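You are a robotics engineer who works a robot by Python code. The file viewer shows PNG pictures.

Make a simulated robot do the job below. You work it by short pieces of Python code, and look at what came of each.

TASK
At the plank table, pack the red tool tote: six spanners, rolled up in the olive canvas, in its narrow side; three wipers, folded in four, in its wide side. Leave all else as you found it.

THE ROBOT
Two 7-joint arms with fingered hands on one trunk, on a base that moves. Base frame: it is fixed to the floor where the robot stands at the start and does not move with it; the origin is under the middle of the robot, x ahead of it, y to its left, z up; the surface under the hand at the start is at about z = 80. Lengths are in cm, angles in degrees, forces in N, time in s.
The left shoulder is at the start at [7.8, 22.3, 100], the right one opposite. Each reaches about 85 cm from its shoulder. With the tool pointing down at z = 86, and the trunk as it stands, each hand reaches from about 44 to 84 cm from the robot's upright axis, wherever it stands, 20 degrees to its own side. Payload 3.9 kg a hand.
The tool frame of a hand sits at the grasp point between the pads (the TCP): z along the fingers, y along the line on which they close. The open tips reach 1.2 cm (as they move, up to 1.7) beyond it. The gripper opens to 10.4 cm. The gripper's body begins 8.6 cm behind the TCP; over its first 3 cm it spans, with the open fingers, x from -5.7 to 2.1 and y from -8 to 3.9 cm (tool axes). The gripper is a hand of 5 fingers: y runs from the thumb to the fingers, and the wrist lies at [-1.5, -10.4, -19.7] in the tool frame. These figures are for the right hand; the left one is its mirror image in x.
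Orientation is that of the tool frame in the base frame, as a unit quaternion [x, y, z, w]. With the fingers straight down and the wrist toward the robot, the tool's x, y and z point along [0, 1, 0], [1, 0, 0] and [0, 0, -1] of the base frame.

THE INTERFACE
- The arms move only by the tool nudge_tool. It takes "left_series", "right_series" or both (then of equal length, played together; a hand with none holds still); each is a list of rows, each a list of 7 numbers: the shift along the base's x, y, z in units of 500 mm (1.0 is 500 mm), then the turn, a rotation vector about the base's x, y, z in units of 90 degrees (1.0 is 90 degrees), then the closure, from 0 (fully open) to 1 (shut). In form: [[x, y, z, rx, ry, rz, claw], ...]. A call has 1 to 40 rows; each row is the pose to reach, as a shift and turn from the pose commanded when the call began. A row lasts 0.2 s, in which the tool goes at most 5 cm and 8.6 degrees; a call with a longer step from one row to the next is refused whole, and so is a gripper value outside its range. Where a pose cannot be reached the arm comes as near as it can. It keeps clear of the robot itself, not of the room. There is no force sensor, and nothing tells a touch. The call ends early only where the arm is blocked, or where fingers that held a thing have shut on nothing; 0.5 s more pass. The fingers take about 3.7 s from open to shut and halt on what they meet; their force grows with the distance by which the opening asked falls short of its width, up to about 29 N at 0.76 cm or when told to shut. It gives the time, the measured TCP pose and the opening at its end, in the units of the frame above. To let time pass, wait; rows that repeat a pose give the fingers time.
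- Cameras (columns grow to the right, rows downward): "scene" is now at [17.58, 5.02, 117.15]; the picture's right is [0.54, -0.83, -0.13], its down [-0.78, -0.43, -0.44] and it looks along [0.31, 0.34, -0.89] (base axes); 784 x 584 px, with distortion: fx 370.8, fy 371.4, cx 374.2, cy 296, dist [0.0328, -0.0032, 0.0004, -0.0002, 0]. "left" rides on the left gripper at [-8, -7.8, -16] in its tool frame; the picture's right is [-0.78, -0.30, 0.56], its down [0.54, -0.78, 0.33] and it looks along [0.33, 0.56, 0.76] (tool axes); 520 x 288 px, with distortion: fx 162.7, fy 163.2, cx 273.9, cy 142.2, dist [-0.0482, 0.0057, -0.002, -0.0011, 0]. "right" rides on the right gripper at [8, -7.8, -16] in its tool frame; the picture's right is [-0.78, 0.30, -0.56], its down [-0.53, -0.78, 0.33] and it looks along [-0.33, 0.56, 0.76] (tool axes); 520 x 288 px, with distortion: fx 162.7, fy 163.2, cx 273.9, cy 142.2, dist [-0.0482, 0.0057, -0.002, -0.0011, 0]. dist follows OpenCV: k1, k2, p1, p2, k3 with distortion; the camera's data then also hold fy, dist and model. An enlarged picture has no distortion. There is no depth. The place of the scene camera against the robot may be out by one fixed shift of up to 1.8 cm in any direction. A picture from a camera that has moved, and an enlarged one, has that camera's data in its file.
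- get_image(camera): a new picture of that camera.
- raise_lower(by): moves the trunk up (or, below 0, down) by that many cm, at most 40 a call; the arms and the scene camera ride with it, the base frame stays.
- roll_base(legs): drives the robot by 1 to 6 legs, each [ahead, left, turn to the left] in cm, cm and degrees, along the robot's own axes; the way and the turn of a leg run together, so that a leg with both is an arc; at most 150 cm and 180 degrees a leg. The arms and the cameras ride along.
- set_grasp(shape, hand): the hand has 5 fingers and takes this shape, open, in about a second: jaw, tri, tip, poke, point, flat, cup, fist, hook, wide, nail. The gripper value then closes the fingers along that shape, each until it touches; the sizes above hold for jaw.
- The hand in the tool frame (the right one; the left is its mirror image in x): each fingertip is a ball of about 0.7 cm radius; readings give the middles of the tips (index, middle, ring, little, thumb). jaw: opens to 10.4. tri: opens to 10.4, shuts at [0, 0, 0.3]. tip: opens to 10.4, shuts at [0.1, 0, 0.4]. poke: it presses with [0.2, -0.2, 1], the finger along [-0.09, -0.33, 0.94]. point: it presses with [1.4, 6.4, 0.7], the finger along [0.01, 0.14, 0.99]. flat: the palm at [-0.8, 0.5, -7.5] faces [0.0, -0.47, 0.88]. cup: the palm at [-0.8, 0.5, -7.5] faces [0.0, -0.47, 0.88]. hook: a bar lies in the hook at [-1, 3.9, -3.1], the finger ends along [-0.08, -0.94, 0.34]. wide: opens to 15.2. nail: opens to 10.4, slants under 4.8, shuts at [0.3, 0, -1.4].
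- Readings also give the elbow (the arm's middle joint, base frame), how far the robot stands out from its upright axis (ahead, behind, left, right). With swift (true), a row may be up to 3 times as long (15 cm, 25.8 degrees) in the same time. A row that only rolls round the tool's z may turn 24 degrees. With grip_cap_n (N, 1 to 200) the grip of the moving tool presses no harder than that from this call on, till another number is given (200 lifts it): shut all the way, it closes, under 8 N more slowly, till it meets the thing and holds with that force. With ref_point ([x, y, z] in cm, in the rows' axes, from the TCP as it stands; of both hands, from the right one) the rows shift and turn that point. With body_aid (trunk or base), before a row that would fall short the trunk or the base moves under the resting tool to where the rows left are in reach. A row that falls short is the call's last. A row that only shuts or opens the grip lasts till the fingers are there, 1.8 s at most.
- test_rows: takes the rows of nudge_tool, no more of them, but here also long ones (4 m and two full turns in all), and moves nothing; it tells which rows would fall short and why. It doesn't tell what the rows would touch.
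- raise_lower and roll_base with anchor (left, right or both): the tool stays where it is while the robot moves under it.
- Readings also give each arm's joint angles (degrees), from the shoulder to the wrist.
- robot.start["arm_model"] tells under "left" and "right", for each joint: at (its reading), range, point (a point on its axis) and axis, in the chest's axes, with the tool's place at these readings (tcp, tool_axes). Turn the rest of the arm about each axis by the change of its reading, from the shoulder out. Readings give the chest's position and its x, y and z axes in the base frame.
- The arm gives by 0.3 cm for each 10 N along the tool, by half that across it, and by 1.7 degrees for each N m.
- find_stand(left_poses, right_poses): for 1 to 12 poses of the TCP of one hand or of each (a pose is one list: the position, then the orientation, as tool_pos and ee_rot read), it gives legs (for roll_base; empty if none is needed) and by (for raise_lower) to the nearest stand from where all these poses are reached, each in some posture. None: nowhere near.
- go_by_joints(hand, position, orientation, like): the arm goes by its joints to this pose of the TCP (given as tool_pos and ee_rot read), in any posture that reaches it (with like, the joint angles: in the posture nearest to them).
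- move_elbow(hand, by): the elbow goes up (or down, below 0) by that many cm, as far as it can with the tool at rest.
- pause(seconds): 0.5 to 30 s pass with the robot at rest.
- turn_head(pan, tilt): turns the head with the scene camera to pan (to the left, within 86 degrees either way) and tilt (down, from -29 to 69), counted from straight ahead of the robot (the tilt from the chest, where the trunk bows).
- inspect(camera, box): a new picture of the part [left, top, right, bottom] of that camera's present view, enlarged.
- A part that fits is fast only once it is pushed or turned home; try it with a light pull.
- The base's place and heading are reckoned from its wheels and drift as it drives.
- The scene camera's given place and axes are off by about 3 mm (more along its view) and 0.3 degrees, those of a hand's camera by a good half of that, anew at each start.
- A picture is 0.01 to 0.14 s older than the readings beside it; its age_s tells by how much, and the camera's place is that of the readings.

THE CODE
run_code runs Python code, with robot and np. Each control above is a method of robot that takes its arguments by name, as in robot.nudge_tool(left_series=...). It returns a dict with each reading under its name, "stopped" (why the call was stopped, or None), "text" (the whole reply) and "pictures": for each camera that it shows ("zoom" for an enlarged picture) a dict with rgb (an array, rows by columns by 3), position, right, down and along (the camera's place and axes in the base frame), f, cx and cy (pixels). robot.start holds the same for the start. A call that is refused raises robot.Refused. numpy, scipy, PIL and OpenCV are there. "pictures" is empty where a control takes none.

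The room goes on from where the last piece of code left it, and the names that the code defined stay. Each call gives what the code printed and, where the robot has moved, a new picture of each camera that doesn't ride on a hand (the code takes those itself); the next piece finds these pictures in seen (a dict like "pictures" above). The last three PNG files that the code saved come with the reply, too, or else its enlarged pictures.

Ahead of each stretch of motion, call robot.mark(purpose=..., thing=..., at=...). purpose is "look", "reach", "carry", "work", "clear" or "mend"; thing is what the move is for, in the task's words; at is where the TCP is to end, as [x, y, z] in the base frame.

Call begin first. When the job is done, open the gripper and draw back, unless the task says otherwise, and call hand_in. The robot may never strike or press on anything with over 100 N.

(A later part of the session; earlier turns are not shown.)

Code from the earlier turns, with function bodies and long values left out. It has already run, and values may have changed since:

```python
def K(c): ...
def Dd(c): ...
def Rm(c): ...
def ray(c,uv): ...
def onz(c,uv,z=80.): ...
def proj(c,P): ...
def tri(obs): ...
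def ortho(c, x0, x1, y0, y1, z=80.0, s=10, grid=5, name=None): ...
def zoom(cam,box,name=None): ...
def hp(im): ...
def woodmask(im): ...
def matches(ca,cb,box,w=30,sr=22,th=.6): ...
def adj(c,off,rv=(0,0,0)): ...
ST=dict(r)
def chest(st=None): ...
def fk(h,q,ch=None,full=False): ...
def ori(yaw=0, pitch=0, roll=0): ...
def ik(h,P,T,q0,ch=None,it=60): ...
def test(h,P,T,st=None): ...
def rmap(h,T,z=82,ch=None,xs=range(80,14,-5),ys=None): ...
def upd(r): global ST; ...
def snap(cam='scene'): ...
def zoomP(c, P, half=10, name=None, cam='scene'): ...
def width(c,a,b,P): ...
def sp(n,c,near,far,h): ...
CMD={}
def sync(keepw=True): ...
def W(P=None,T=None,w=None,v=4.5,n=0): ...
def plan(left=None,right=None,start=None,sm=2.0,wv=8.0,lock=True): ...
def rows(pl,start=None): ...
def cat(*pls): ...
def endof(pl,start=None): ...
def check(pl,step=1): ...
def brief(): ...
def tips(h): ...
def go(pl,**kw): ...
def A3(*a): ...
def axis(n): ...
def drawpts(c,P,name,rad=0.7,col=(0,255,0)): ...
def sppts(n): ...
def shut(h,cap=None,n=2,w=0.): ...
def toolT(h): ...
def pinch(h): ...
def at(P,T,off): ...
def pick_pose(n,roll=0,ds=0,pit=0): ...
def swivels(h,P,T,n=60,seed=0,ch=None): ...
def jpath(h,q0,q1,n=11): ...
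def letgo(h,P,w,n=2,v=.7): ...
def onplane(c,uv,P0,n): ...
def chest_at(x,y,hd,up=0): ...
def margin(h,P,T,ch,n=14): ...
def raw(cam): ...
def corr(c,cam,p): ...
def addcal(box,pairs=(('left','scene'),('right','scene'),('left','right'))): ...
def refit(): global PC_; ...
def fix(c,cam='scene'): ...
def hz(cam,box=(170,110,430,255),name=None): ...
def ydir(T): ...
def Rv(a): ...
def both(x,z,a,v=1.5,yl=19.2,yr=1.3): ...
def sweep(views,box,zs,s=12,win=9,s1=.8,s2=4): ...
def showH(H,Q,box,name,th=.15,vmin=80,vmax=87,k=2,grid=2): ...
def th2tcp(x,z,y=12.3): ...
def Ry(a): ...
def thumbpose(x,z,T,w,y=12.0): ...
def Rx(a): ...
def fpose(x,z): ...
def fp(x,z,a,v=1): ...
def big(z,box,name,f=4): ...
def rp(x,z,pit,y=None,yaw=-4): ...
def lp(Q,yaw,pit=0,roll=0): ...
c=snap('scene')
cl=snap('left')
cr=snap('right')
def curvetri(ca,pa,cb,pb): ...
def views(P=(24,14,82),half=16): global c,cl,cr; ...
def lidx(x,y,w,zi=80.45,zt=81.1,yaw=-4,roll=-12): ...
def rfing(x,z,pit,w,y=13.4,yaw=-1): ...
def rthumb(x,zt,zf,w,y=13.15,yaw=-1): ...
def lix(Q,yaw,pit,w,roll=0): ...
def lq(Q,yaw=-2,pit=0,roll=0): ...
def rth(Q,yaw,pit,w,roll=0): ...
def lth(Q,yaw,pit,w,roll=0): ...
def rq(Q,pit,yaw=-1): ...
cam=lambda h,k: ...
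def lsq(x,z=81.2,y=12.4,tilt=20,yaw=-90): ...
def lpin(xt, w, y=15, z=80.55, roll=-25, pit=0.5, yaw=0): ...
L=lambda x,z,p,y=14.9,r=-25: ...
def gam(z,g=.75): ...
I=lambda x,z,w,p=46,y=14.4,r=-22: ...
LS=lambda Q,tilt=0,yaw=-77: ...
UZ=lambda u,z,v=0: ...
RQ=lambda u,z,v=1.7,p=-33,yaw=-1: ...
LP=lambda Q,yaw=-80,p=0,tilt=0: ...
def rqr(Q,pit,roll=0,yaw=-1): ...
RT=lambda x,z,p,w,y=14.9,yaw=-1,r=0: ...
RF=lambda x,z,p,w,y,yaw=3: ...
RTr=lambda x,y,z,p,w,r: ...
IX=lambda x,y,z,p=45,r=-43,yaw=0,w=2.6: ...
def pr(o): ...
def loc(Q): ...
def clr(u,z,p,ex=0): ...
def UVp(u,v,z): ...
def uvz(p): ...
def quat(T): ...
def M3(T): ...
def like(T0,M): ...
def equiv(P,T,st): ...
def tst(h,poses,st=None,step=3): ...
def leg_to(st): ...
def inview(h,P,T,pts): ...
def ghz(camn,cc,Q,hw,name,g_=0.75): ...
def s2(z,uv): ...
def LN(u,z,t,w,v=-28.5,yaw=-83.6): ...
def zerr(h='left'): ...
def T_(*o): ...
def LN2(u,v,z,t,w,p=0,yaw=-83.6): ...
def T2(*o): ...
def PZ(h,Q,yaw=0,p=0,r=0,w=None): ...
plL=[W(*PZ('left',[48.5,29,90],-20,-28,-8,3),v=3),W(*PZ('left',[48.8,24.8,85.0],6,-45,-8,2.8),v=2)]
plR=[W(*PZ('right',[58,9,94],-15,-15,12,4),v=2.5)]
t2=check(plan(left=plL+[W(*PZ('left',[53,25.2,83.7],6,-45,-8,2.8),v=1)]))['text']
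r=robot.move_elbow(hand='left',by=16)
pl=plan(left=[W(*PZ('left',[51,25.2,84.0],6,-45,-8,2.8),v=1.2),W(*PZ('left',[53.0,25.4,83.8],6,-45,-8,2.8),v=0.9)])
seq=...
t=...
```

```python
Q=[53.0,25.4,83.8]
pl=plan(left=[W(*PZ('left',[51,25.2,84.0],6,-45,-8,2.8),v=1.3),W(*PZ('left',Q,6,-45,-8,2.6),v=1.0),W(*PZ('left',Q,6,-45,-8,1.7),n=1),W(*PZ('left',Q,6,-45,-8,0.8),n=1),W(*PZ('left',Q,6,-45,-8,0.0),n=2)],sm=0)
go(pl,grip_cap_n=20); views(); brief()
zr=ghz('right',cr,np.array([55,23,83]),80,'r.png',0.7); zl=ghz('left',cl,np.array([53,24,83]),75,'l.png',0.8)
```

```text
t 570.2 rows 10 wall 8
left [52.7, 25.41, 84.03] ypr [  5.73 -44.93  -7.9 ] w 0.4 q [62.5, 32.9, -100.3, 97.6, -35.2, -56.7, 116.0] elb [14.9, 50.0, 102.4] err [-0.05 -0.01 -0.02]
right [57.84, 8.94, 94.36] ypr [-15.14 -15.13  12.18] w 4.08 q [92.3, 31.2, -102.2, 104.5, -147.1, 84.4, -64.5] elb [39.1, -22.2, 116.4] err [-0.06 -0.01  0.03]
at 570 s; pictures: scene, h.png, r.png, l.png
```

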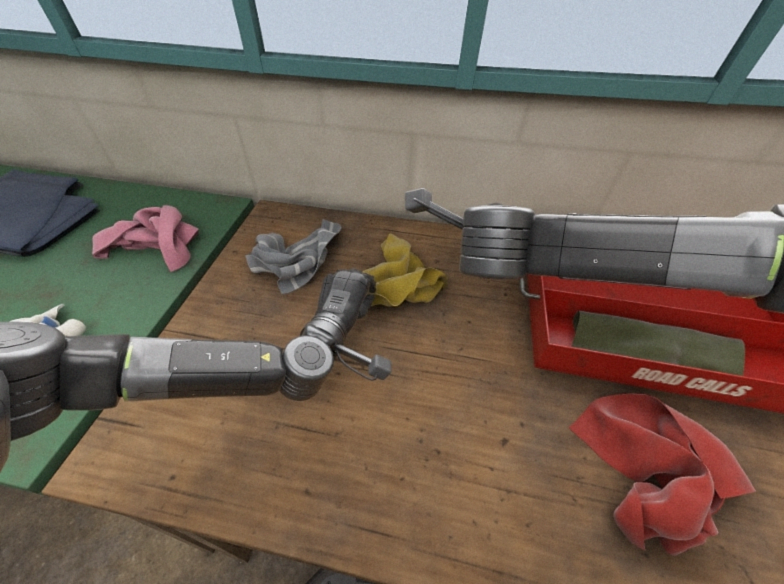

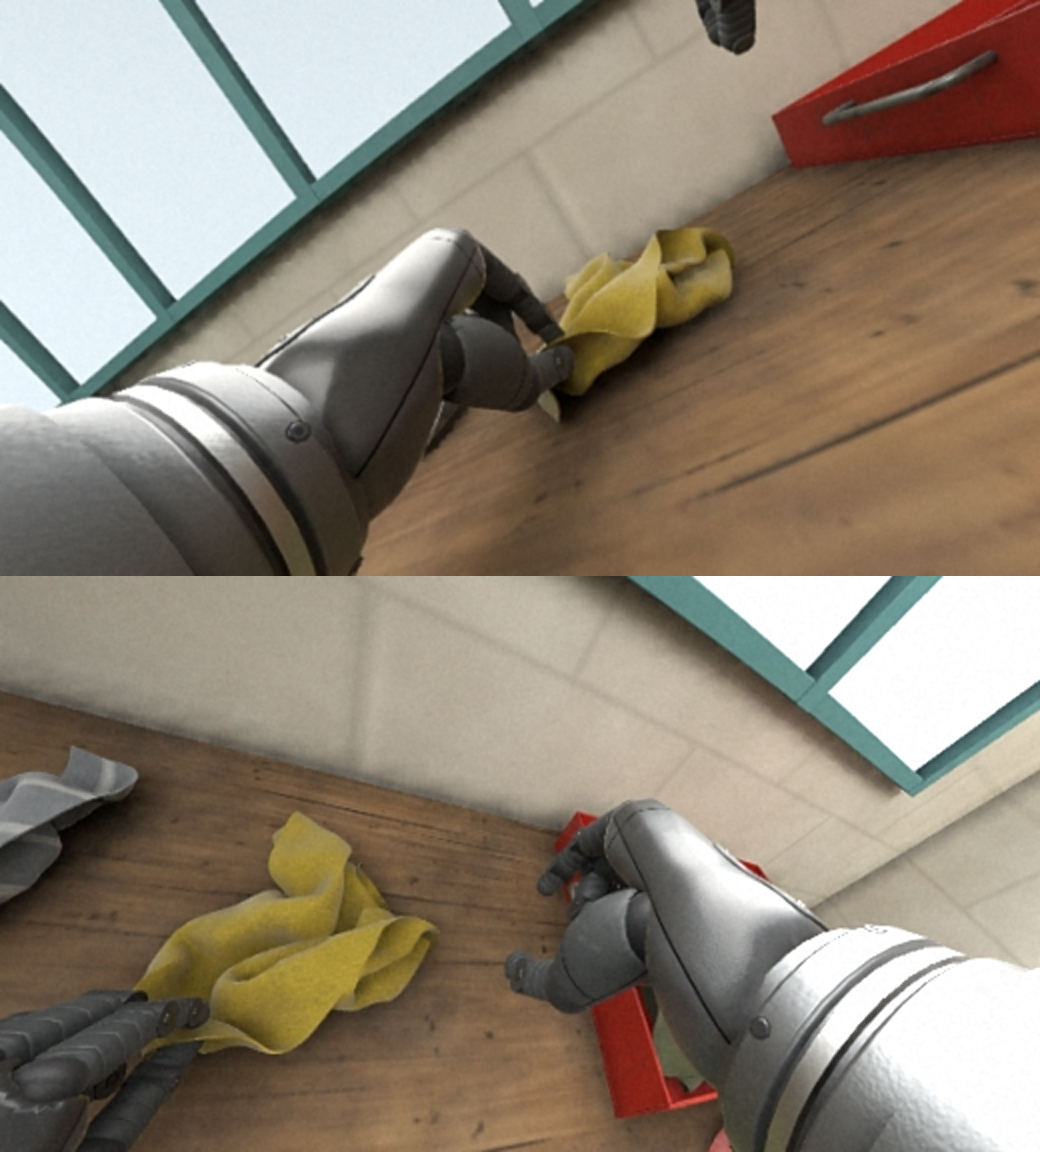

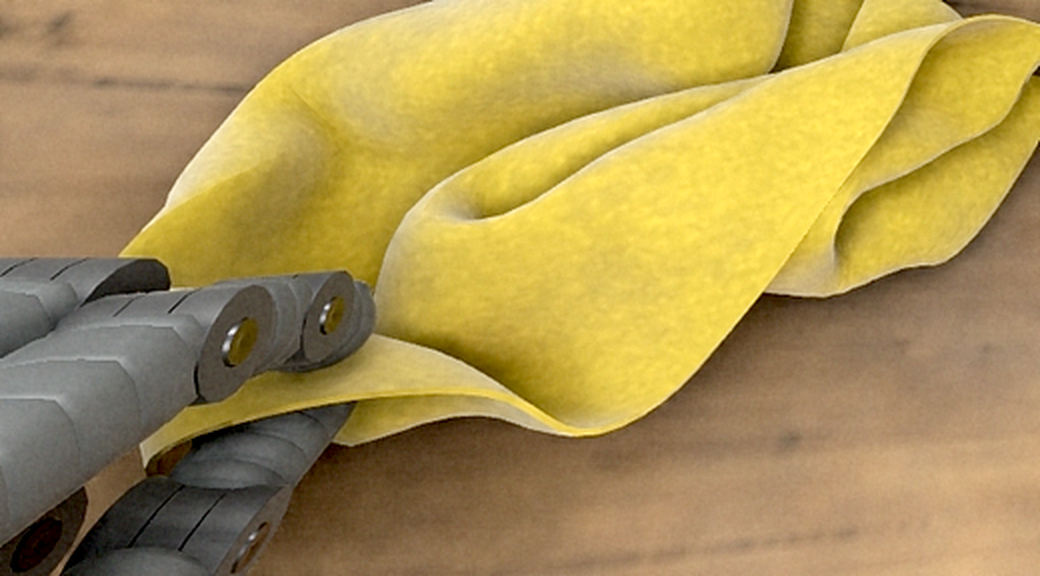

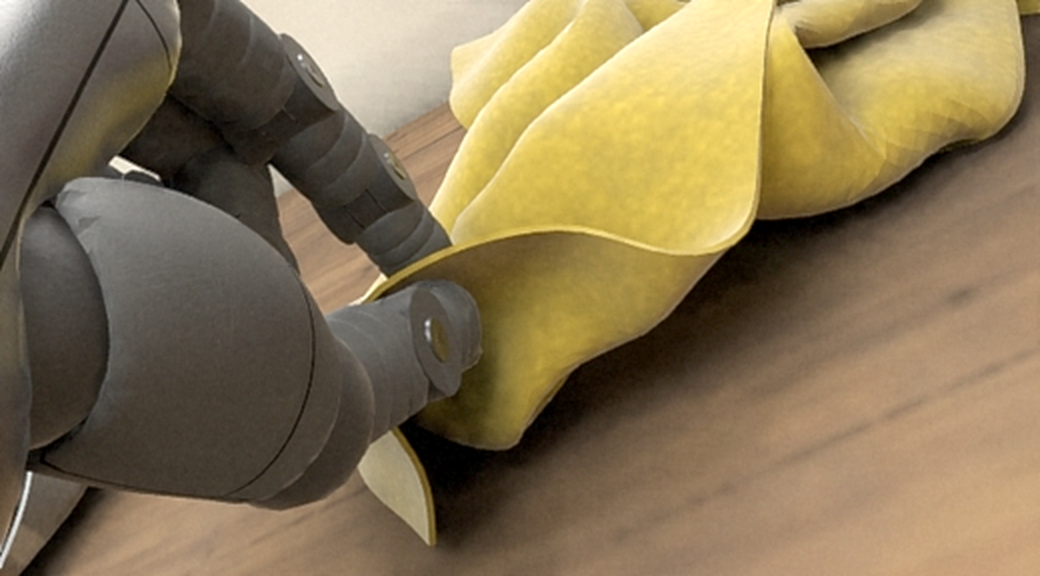

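```python
robot.mark(purpose="work",thing="yellow wiper",at=[45,32,95])
pl=plan(left=[W(*PZ('left',[51,27,88],6,-42,-8,0),v=2),W(*PZ('left',[45,32,95],10,-32,-10,0),v=2.5)])
go(pl,grip_cap_n=20); views(); brief()
zr=ghz('right',cr,np.array([54,22,85]),130,'r.png',0.7); zY=zoomP(c,[54,22,85],20,'z.png')
```

```text
t 572.5 rows 9 wall 6
left [44.76, 32.08, 95.32] ypr [ 10.22 -32.03 -10.22] w 0.39 q [80.2, 54.4, -98.9, 126.4, 0.1, -58.8, 99.6] elb [8.1, 57.9, 112.3] err [-0.05  0.05  0.03]
right [57.83, 8.99, 94.36] ypr [-15.14 -15.13  12.18] w 4.08 q [92.2, 31.1, -102.3, 104.4, -147.0, 84.3, -64.5] elb [39.1, -22.2, 116.4] err [-0.07  0.04  0.03]
at 573 s; pictures: scene, h.png, r.png, z.png
```

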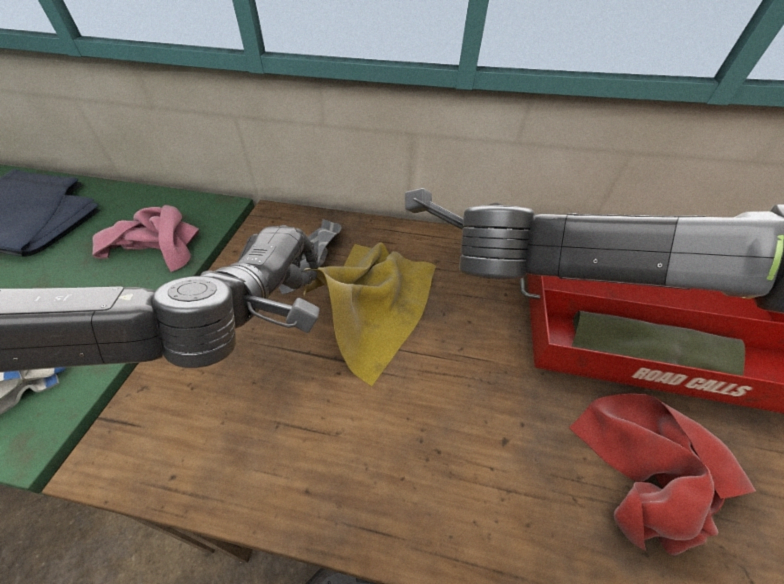

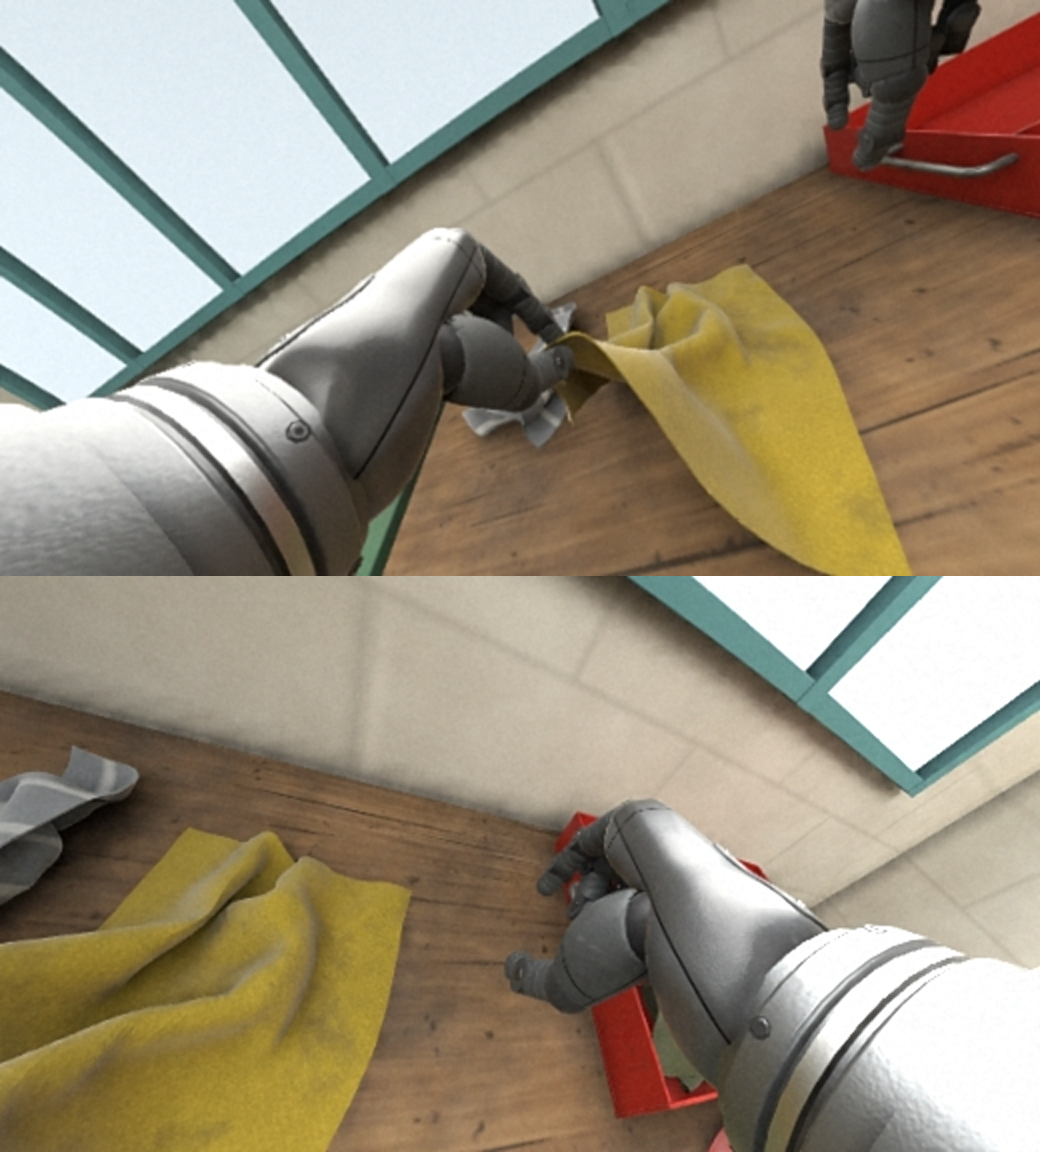

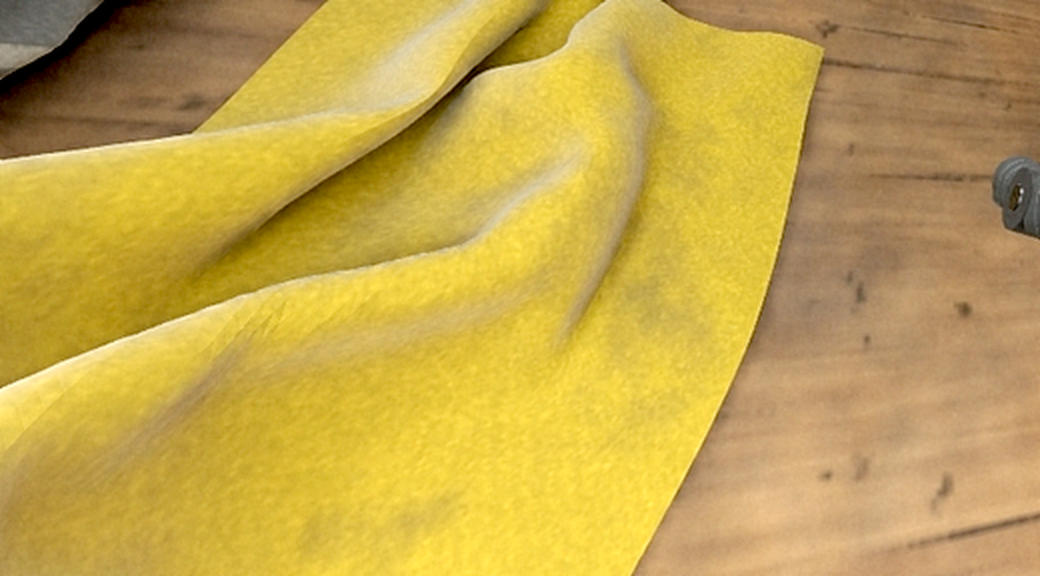

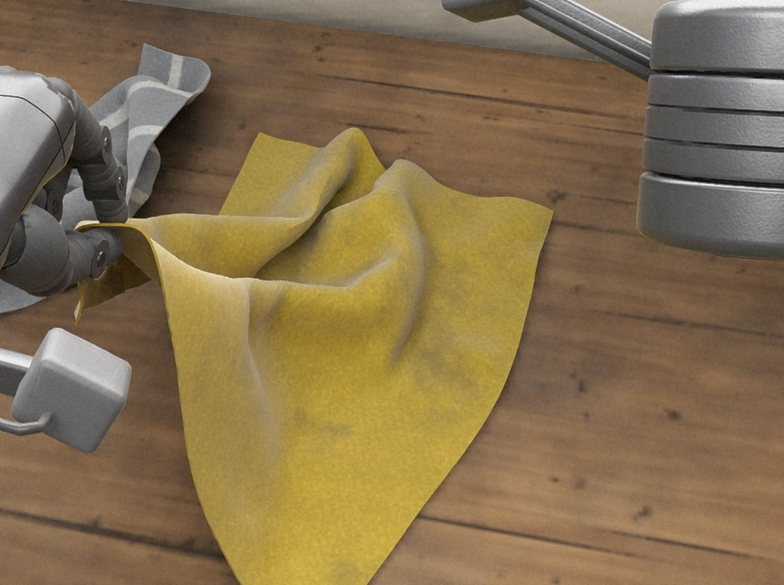

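```python
z2=zoomP(c,[42,21,82],14,'l.png')
Y3=onz(zY,(553,211),80.3); Y4=onz(zY,(259,132),80.3); Y2=onz(c,(371,385),80.3)
print(np.round(Y2,1),np.round(Y3,1),np.round(Y4,1),np.linalg.norm(Y2-Y3),np.linalg.norm(Y3-Y4))
print(T2((zY,(77,324)),(cl,(286,212))))
print([np.round(onz(zY,q,80.3),1) for q in [(520,340),(490,410),(420,515),(220,215)]])
```

```text
[36.7 20.  80.3] [67.6 16.3 80.3] [68.7 35.3 80.3] 31.129348359238136 19.004814176303988
([31.14, 25.26, 105.95], [0.12, 0.12])
[array([57.2, 15.8, 80.3]), array([52.1, 16.1, 80.3]), array([44.7, 17.6, 80.3]), array([60.9, 34.8, 80.3])]
at 573 s; pictures: l.png
```

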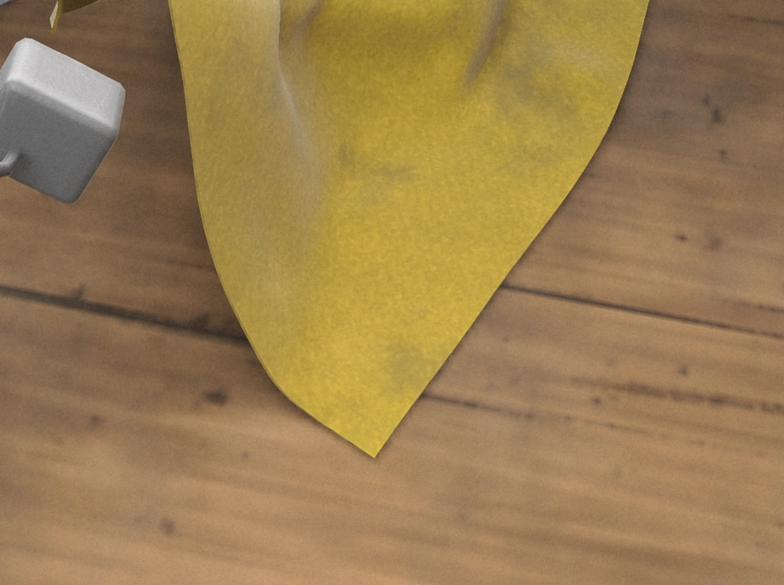

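```python
eZ=[(375,457),(330,425),(285,392),(255,350),(225,290),(203,220),(190,130),(178,50)]
eLc=[(x/2,y/2) for x,y in [(600,342),(640,400),(680,455),(720,505),(760,540),(800,565),(825,578),(870,600)]]
_=curvetri(z2,eZ,cl,eLc)
print([np.round(onz(z2,q,80.3),1) for q in eZ[:4]])
```

```text
(375, 457) [ 84.4  37.8 -15.9] 0.02
(330, 425) [55.7 29.7 44. ] 0.01
(285, 392) [41.8 25.6 72.8] 0.0
(255, 350) [39.1 25.2 80.4] 0.0
(225, 290) [39.4 26.3 83.4] 0.0
(203, 220) [40.3 27.3 85.9] 0.01
(190, 130) [41.8 28.2 88.6] 0.01
(178, 50) [42.7 28.7 91.6] 0.01
[array([36.6, 19.8, 80.3]), array([37.2, 21.7, 80.3]), array([37.9, 23.6, 80.3]), array([39.2, 25.3, 80.3])]
at 573 s; pictures: none, as the robot has not moved
```

```python
d=np.array([np.cos(np.radians(27)),np.sin(np.radians(27)),0]); Y2=np.array([36.6,19.8,80.3])
Qr=Y2+3.95*d
robot.mark(purpose="reach",thing="yellow wiper",at=[40.1,21.6,81])
plL=[W(*PZ('left',[45,34,94.5],5,-18,-42,0),v=2)]
plR=[W(*PZ('right',[50,10,92],5,-3,10,4),v=2.5),W(*PZ('right',[Qr[0]+0.5,Qr[1]-2,87],22,0,6,4),v=2.5),W(*PZ('right',[Qr[0],Qr[1],83],27,0,4,4),v=1.5)]
pl=plan(left=plL,right=plR,lock=False)
t=check(pl)['text']; print(t[:400])
print(cam('left',endof(pl)['left'][:2]),cam('right',endof(pl)['right'][:2]))
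```

```text
rows 15 step 1 | every row is in reach
every row is in reach
left fingertips at the last pose, as now bent (base frame): [[45.6, 34.0, 94.8], [43.2, 38.7, 98.2], [43.0, 40.4, 97.7], [42.9, 41.5, 97.2], [44.3, 34.0, 94.5]]
right fingertips at the last pose, as now bent (base frame): [[42.4, 22.7, 82.9], [40.3, 20.2, 87.9], [40.8, 18.6, 88.6], [41.3, 17.5, 89.2], [37.6, 20.3, 83.0]]
[ 31.79  37.86 108.74] [30.06 24.15 99.87]
at 573 s; pictures: scene
```

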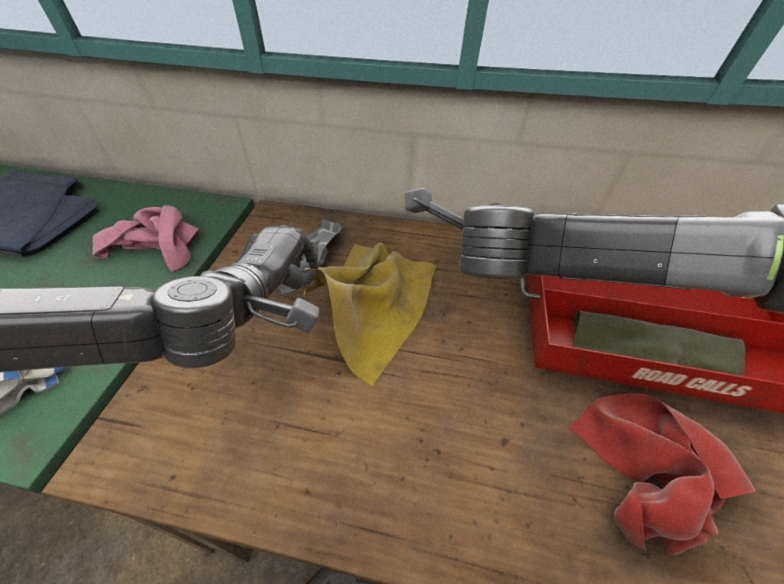

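```python
go(pl,grip_cap_n=20); views(); brief(); print(tips('right')[[0,4]])
zr=ghz('right',cr,np.array([40,22,81]),70,'r.png',0.8); zl=ghz('left',cl,np.array([42,24,81]),80,'l.png',0.8)
```

```text
t 577.1 rows 15 wall 10
left [44.9, 34.29, 94.76] ypr [  4.99 -17.91 -41.99] w 0.38 q [93.5, 62.0, -114.0, 106.5, 30.7, -0.2, 96.4] elb [4.4, 59.6, 116.4] err [0.   0.06 0.01]
right [40.09, 21.55, 83.38] ypr [26.91 -0.06  4.07] w 4.08 q [85.4, 16.2, -108.2, 107.1, -142.2, 68.5, -82.9] elb [39.6, -13.8, 112.3] err [-0.04 -0.02  0.03]
[[42.36 22.71 82.91]
 [37.58 20.25 83.09]]
at 577 s; pictures: scene, h.png, r.png, l.png
```

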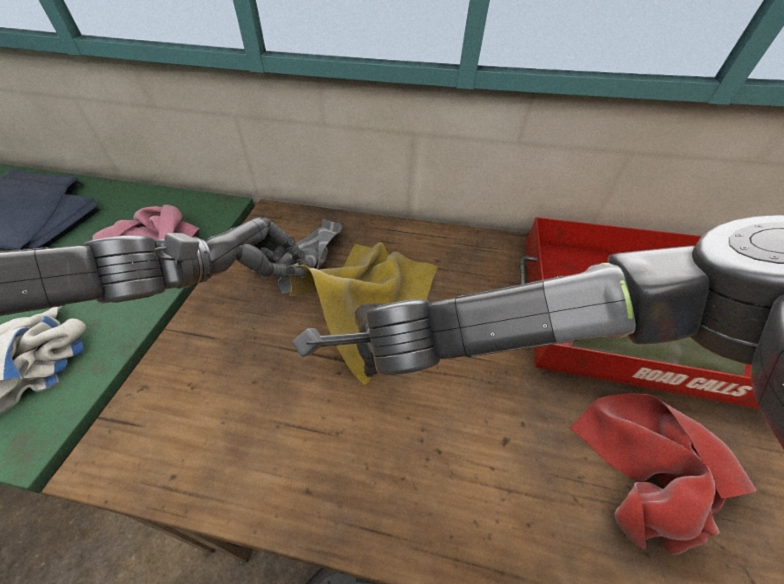

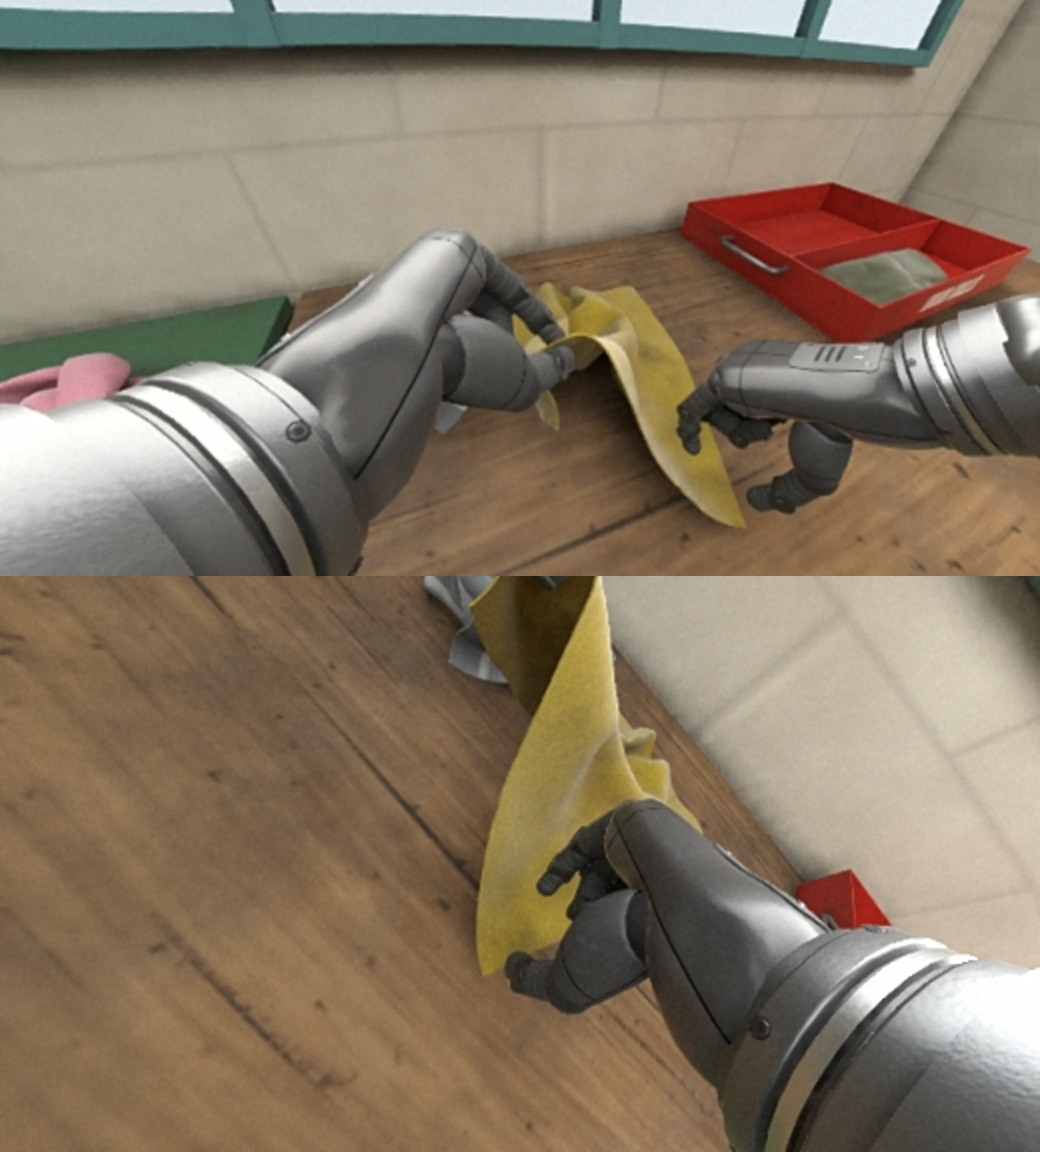

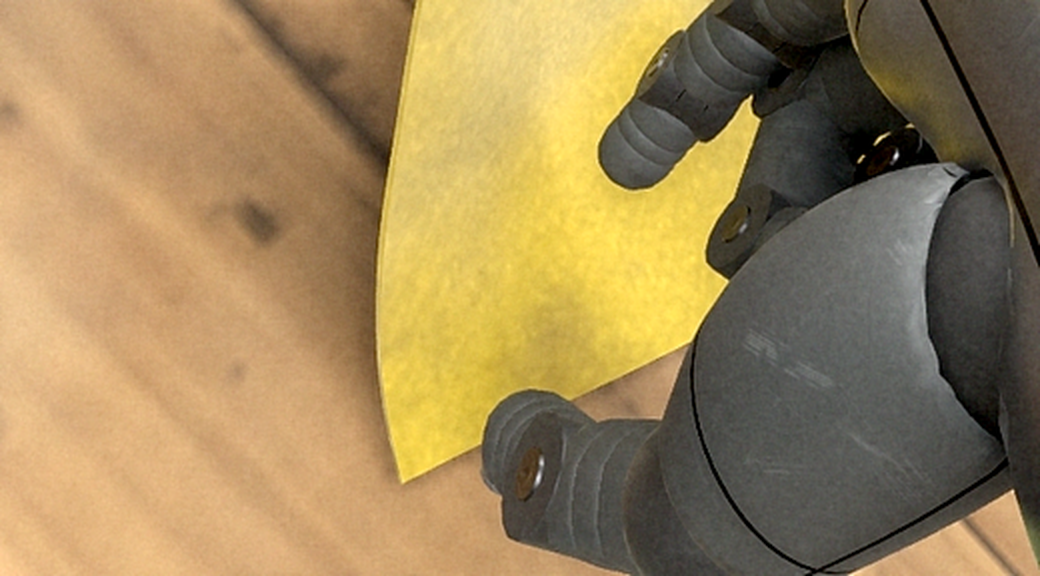

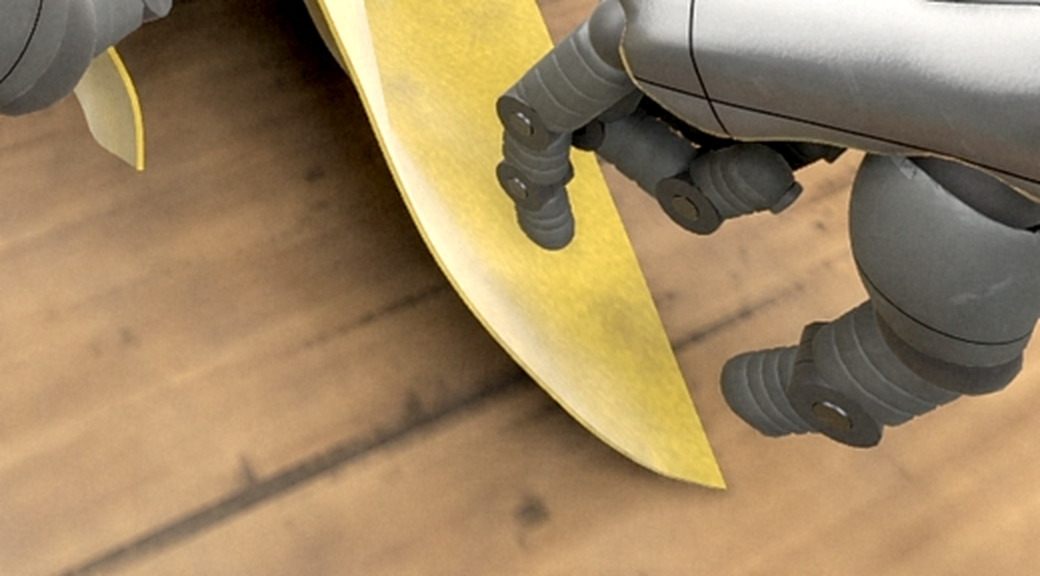

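```python
print(T2((zr,(402,484)),(zl,(726,489))))
e1=[(x/2,y/2) for x,y in [(402,484),(390,440),(381,380),(377,310),(381,230),(392,150),(405,70),(415,0)]]
e2=[(x/2,y/2) for x,y in [(726,489),(680,478),(630,455),(580,420),(520,365),(470,310),(425,240),(385,150),(355,70),(325,0)]]
_=curvetri(zr,e1,zl,e2)
print(np.round(onz(zr,(690/2,345/2),80.3),1),np.round(onz(zl,(640/2,265/2),80.3),1))
```

```text
([36.56, 20.7, 79.68], [0.03, 0.03])
(201.0, 242.0) [37.2 20.4 77.9] 0.0
(195.0, 220.0) [37.  21.3 79.2] 0.0
(190.5, 190.0) [37.2 22.3 80.2] 0.0
(188.5, 155.0) [37.6 23.3 80.9] 0.01
(190.5, 115.0) [38.  24.3 81.9] 0.0
(196.0, 75.0) [38.6 25.3 82.8] 0.01
(202.5, 35.0) [39.1 26.1 83.8] 0.01
(207.5, 0.0) [39.4 26.8 84.8] 0.01
[42.5 19.  80.3] [41.5 19.6 80.3]
at 577 s; pictures: none, as the robot has not moved
```

```python
def tpinch(h,Q,yaw,w0,p=0,r=0,z=80.7,zend=None,step=0.6):
    ws=[W(*PZ(h,[Q[0],Q[1],z+0.9],yaw,p,r,w0),v=1.3),W(*PZ(h,[Q[0],Q[1],z],yaw,p,r,w0),v=0.6)]
    n=int(np.ceil(w0/step)); zend=z if zend is None else zend
    for k in range(1,n+1): ws.append(W(*PZ(h,[Q[0],Q[1],z+(zend-z)*k/n],yaw,p,r,w0*(1-k/n)),n=1))
    ws.append(W(*PZ(h,[Q[0],Q[1],zend],yaw,p,r,0),n=1))
    return ws
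pl=plan(right=tpinch('right',[40.6,22.15],20,4.0,r=3,z=80.7,zend=80.8),sm=0)
go(pl,grip_cap_n=20); views(); brief(); print(tips('right')[[0,4]])
zr=ghz('right',cr,np.array([40,22,81]),70,'r.png',0.8); zl=ghz('left',cl,np.array([42,24,81]),80,'l.png',0.8)
```

```text
t 580.4 rows 11 wall 8
left [44.91, 34.29, 94.75] ypr [  4.99 -17.91 -41.99] w 0.38 q [93.5, 62.0, -114.0, 106.5, 30.7, -0.2, 96.4] elb [4.4, 59.6, 116.4] err [0.01 0.06 0.  ]
right [40.59, 22.05, 81.17] ypr [20.05  0.13  2.99] w 0.92 q [82.5, 12.5, -108.7, 102.5, -143.6, 73.0, -77.7] elb [39.2, -11.7, 110.6] err [-0.02 -0.08  0.02]
[[41.16 22.49 80.93]
 [39.9  21.9  81.08]]
at 580 s; pictures: scene, h.png, r.png, l.png
```

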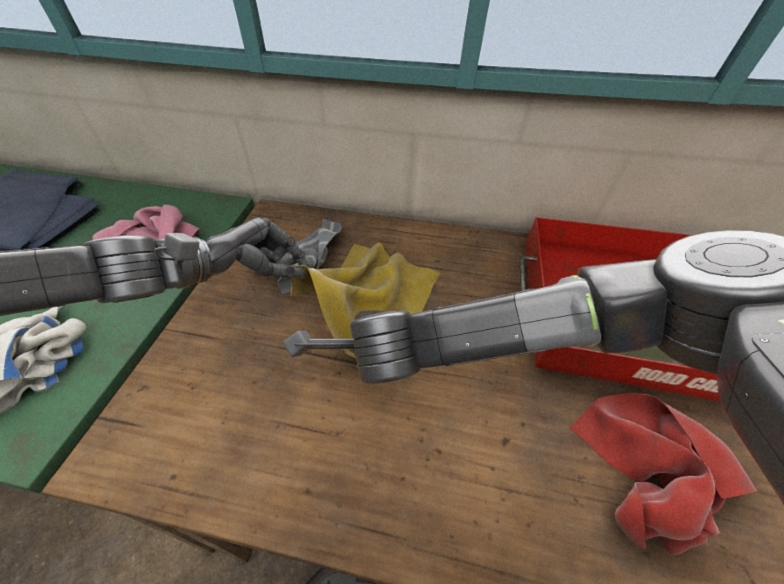

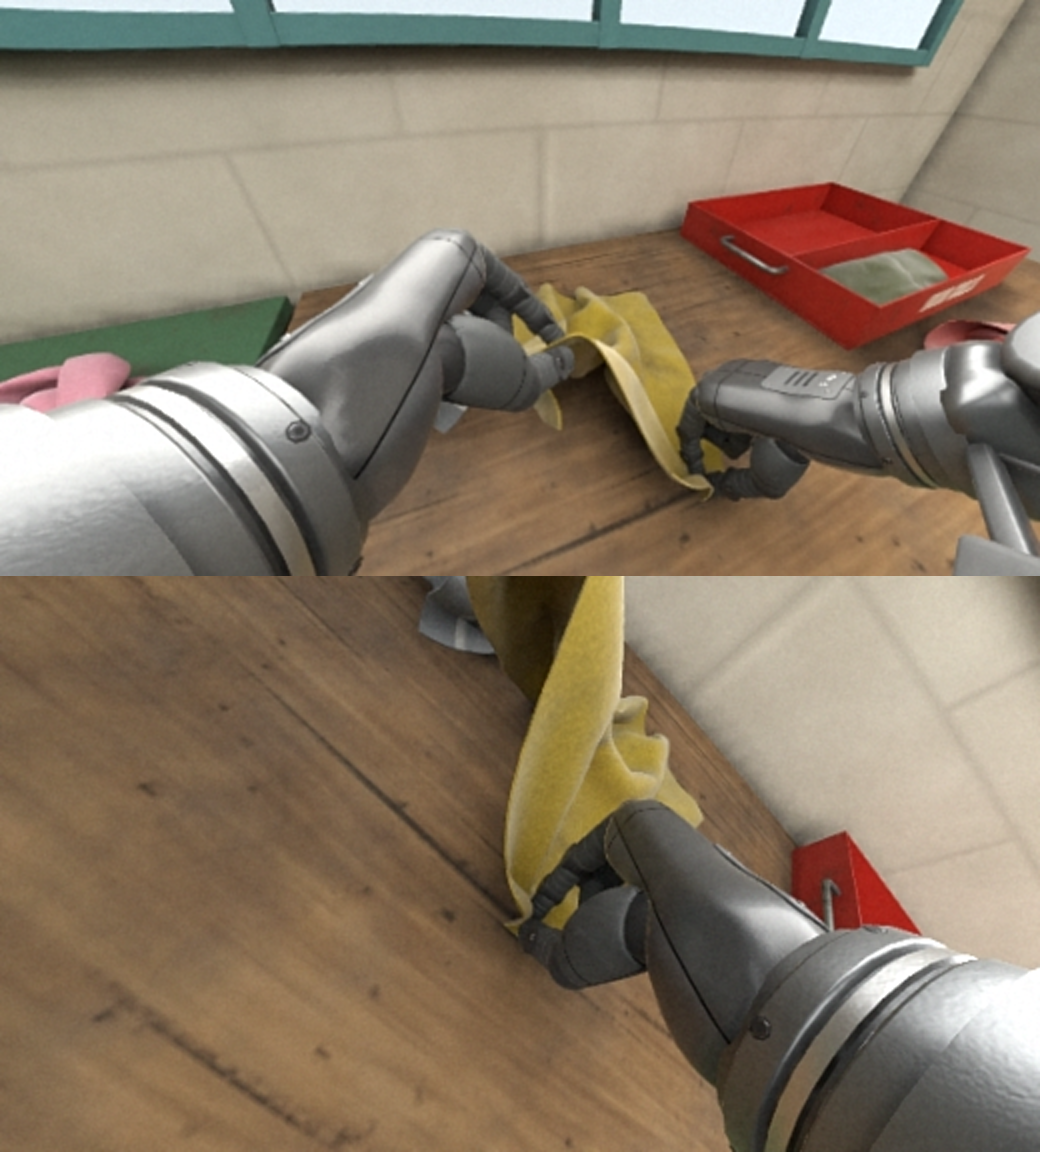

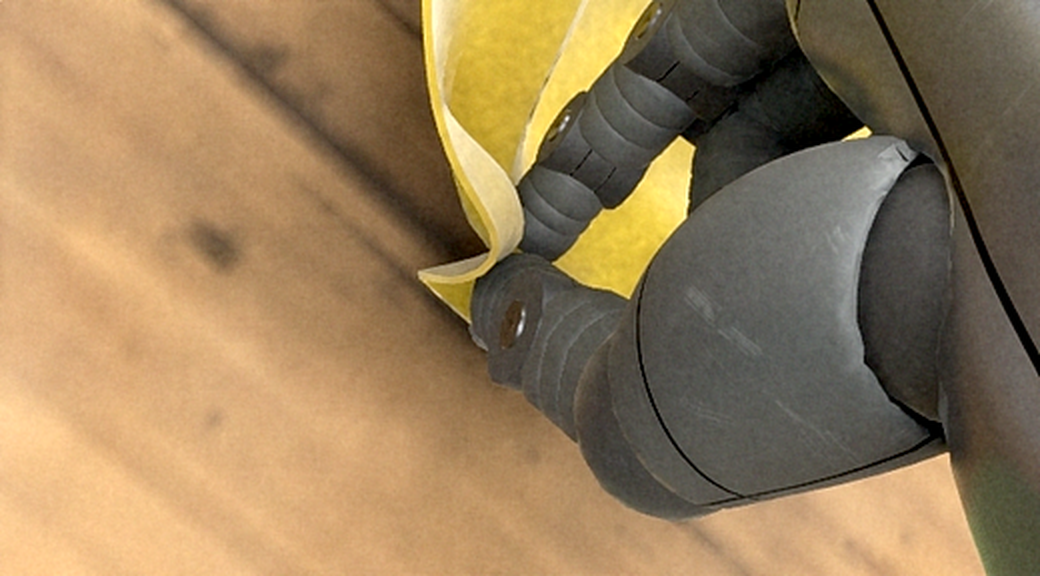

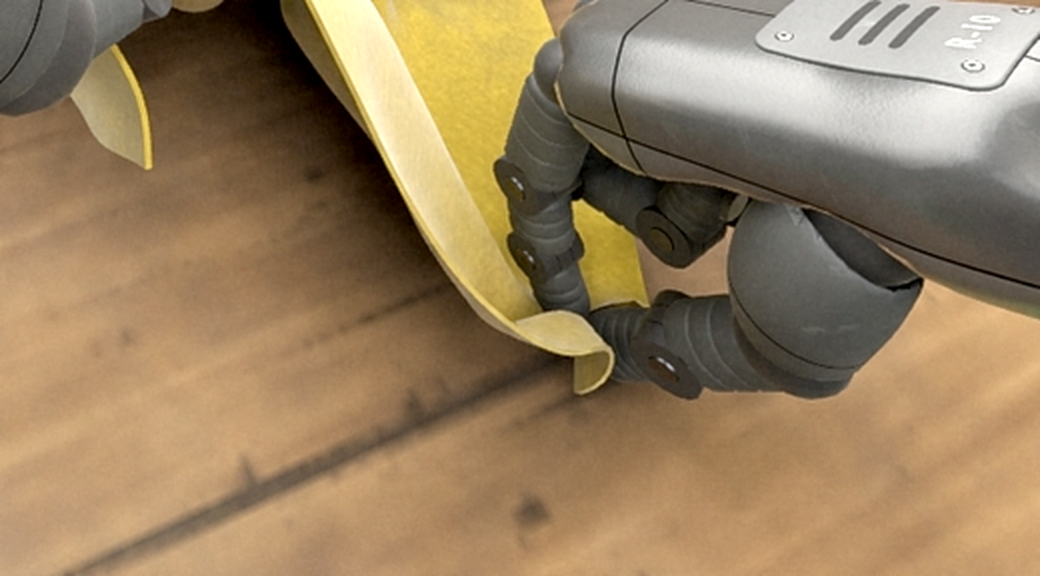

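```python
print(ST['left_fingertips'],ST['right_fingertips'])
pl=plan(right=[W(*PZ('right',[40.6,22.0,83.0],20,0,3,0),v=1.1)],sm=0)
try: go(pl,grip_cap_n=20)
except Exception as e: print('stop',e); sync()
views(); brief(); print(tips('right')[[0,4]])
zr=ghz('right',cr,np.array([40,22,81]),70,'r.png',0.8); zl=ghz('left',cl,np.array([42,24,81]),80,'l.png',0.8)
```

```text
[[-0.11, 0.72, 0.34], [0.87, -0.22, -5.84], [2.53, -0.42, -6.62], [3.73, -0.64, -6.95], [-0.15, -0.67, 0.17]] [[0.2, 0.69, 0.25], [-0.89, -0.23, -5.73], [-2.48, -0.4, -6.52], [-3.63, -0.64, -7.04], [0.09, -0.7, 0.1]]
t 581.4 rows 3 wall 3
left [44.9, 34.28, 94.77] ypr [  4.99 -17.91 -41.99] w 0.38 q [93.5, 62.0, -114.0, 106.5, 30.7, -0.2, 96.4] elb [4.4, 59.6, 116.4] err [0.   0.05 0.02]
right [40.58, 21.88, 83.37] ypr [20.05  0.06  2.89] w 0.72 q [84.8, 13.3, -107.2, 104.7, -141.1, 74.5, -78.5] elb [39.4, -12.1, 112.0] err [-0.03 -0.1   0.02]
[[41.23 22.26 83.01]
 [39.89 21.73 83.28]]
at 581 s; pictures: scene, h.png, r.png, l.png
```

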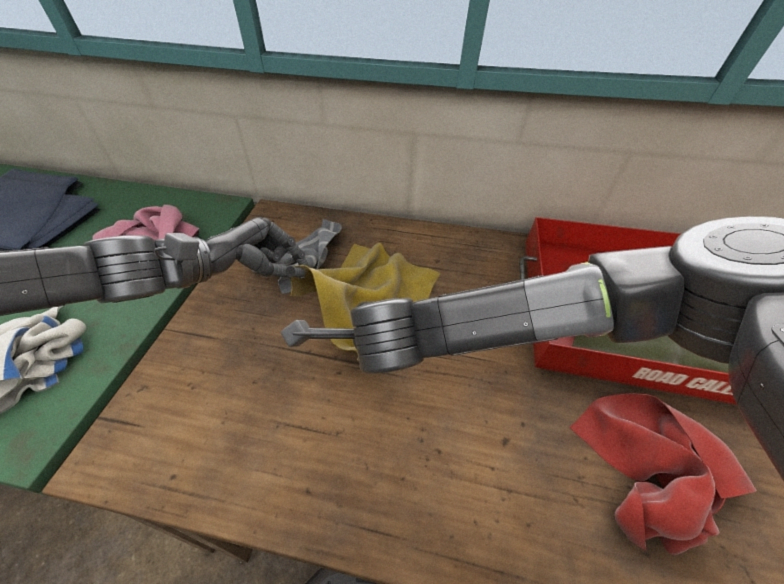

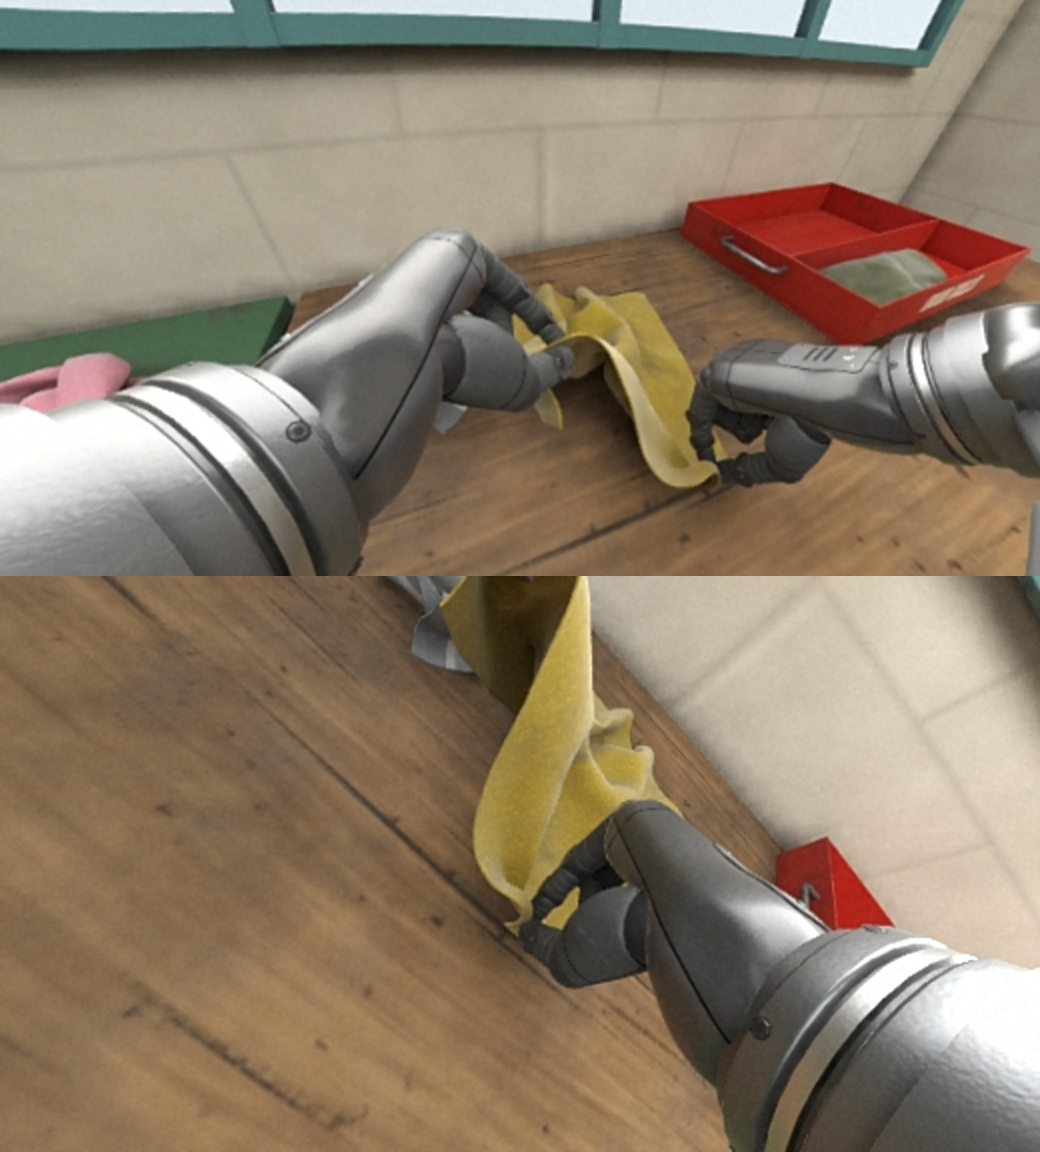

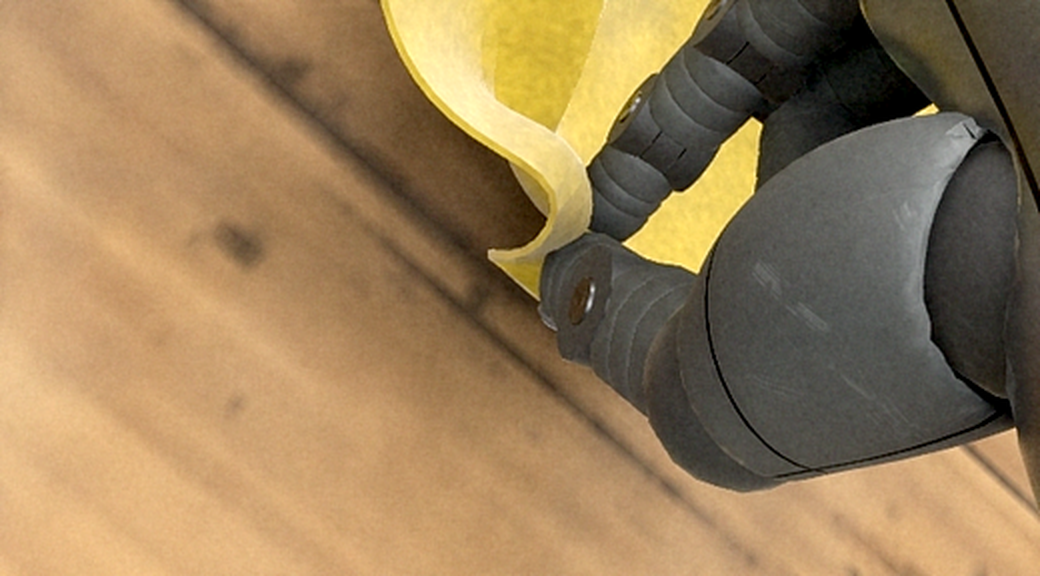

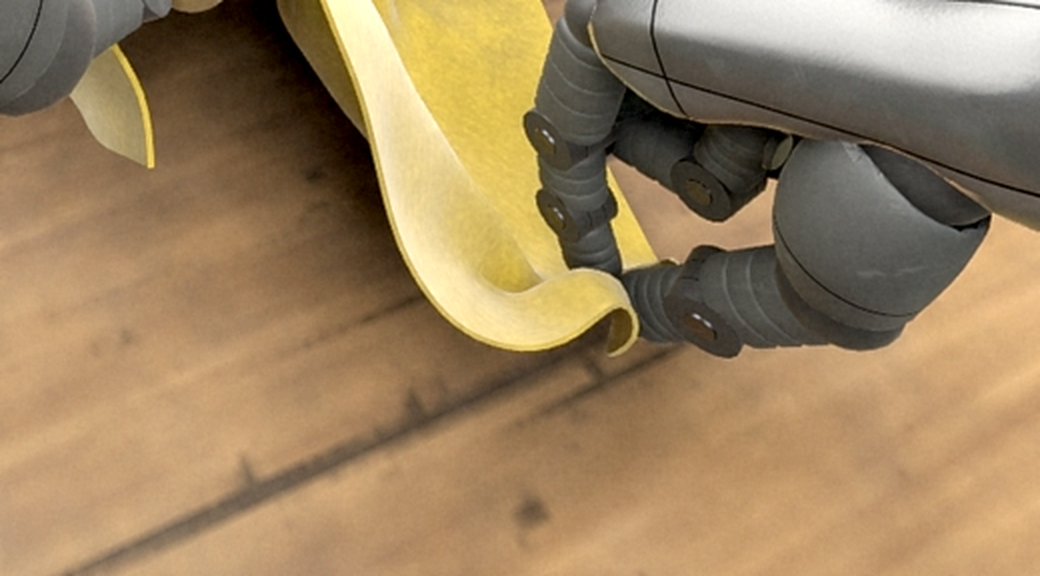

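```python
robot.mark(purpose="work",thing="yellow wiper",at=list(np.round(UVp(37,14,101),1)))
plL=[W(*PZ('left',[45,33,101],6,-12,-28,0),v=2.5),W(*PZ('left',UVp(43,25,105),6.4,-8,-18,0),v=2.5),W(*PZ('left',UVp(37,24.5,101),6.4,0,-15,0),v=2.5)]
plR=[W(*PZ('right',[42.5,16,93],14,-4,14,0),v=2.5),W(*PZ('right',UVp(43,4,104),6.4,-6,24,0),v=2.5),W(*PZ('right',UVp(37,3,101),6.4,0,25,0),v=2.5)]
pl=plan(left=plL,right=plR)
t=check(pl)['text']; print(t[:300])
if 'every row' in t:
    go(pl,grip_cap_n=20); views(); brief()
```

```text
rows 15 step 1 | right hand would fall short: row 15 (row 15: joint 4 at its end (1 is at the shoulder); short by 0.8 cm and 0.0 degrees; the last pose is in reach with the trunk moved by 5.0 cm; with body_aid the robot looks for a place from which the rows are in reach)
right hand would fall short: row 15 (row 15: joint 4 at its end (1 is at the shoulder); short by 0.8 cm and 0.0 degrees; the last pose is in reach with the trunk moved by 5.0 cm; with body_aid the robot looks for a place from which the rows are in reach)
left fingertips at the last pose, as now bent
at 581 s; pictures: scene
```

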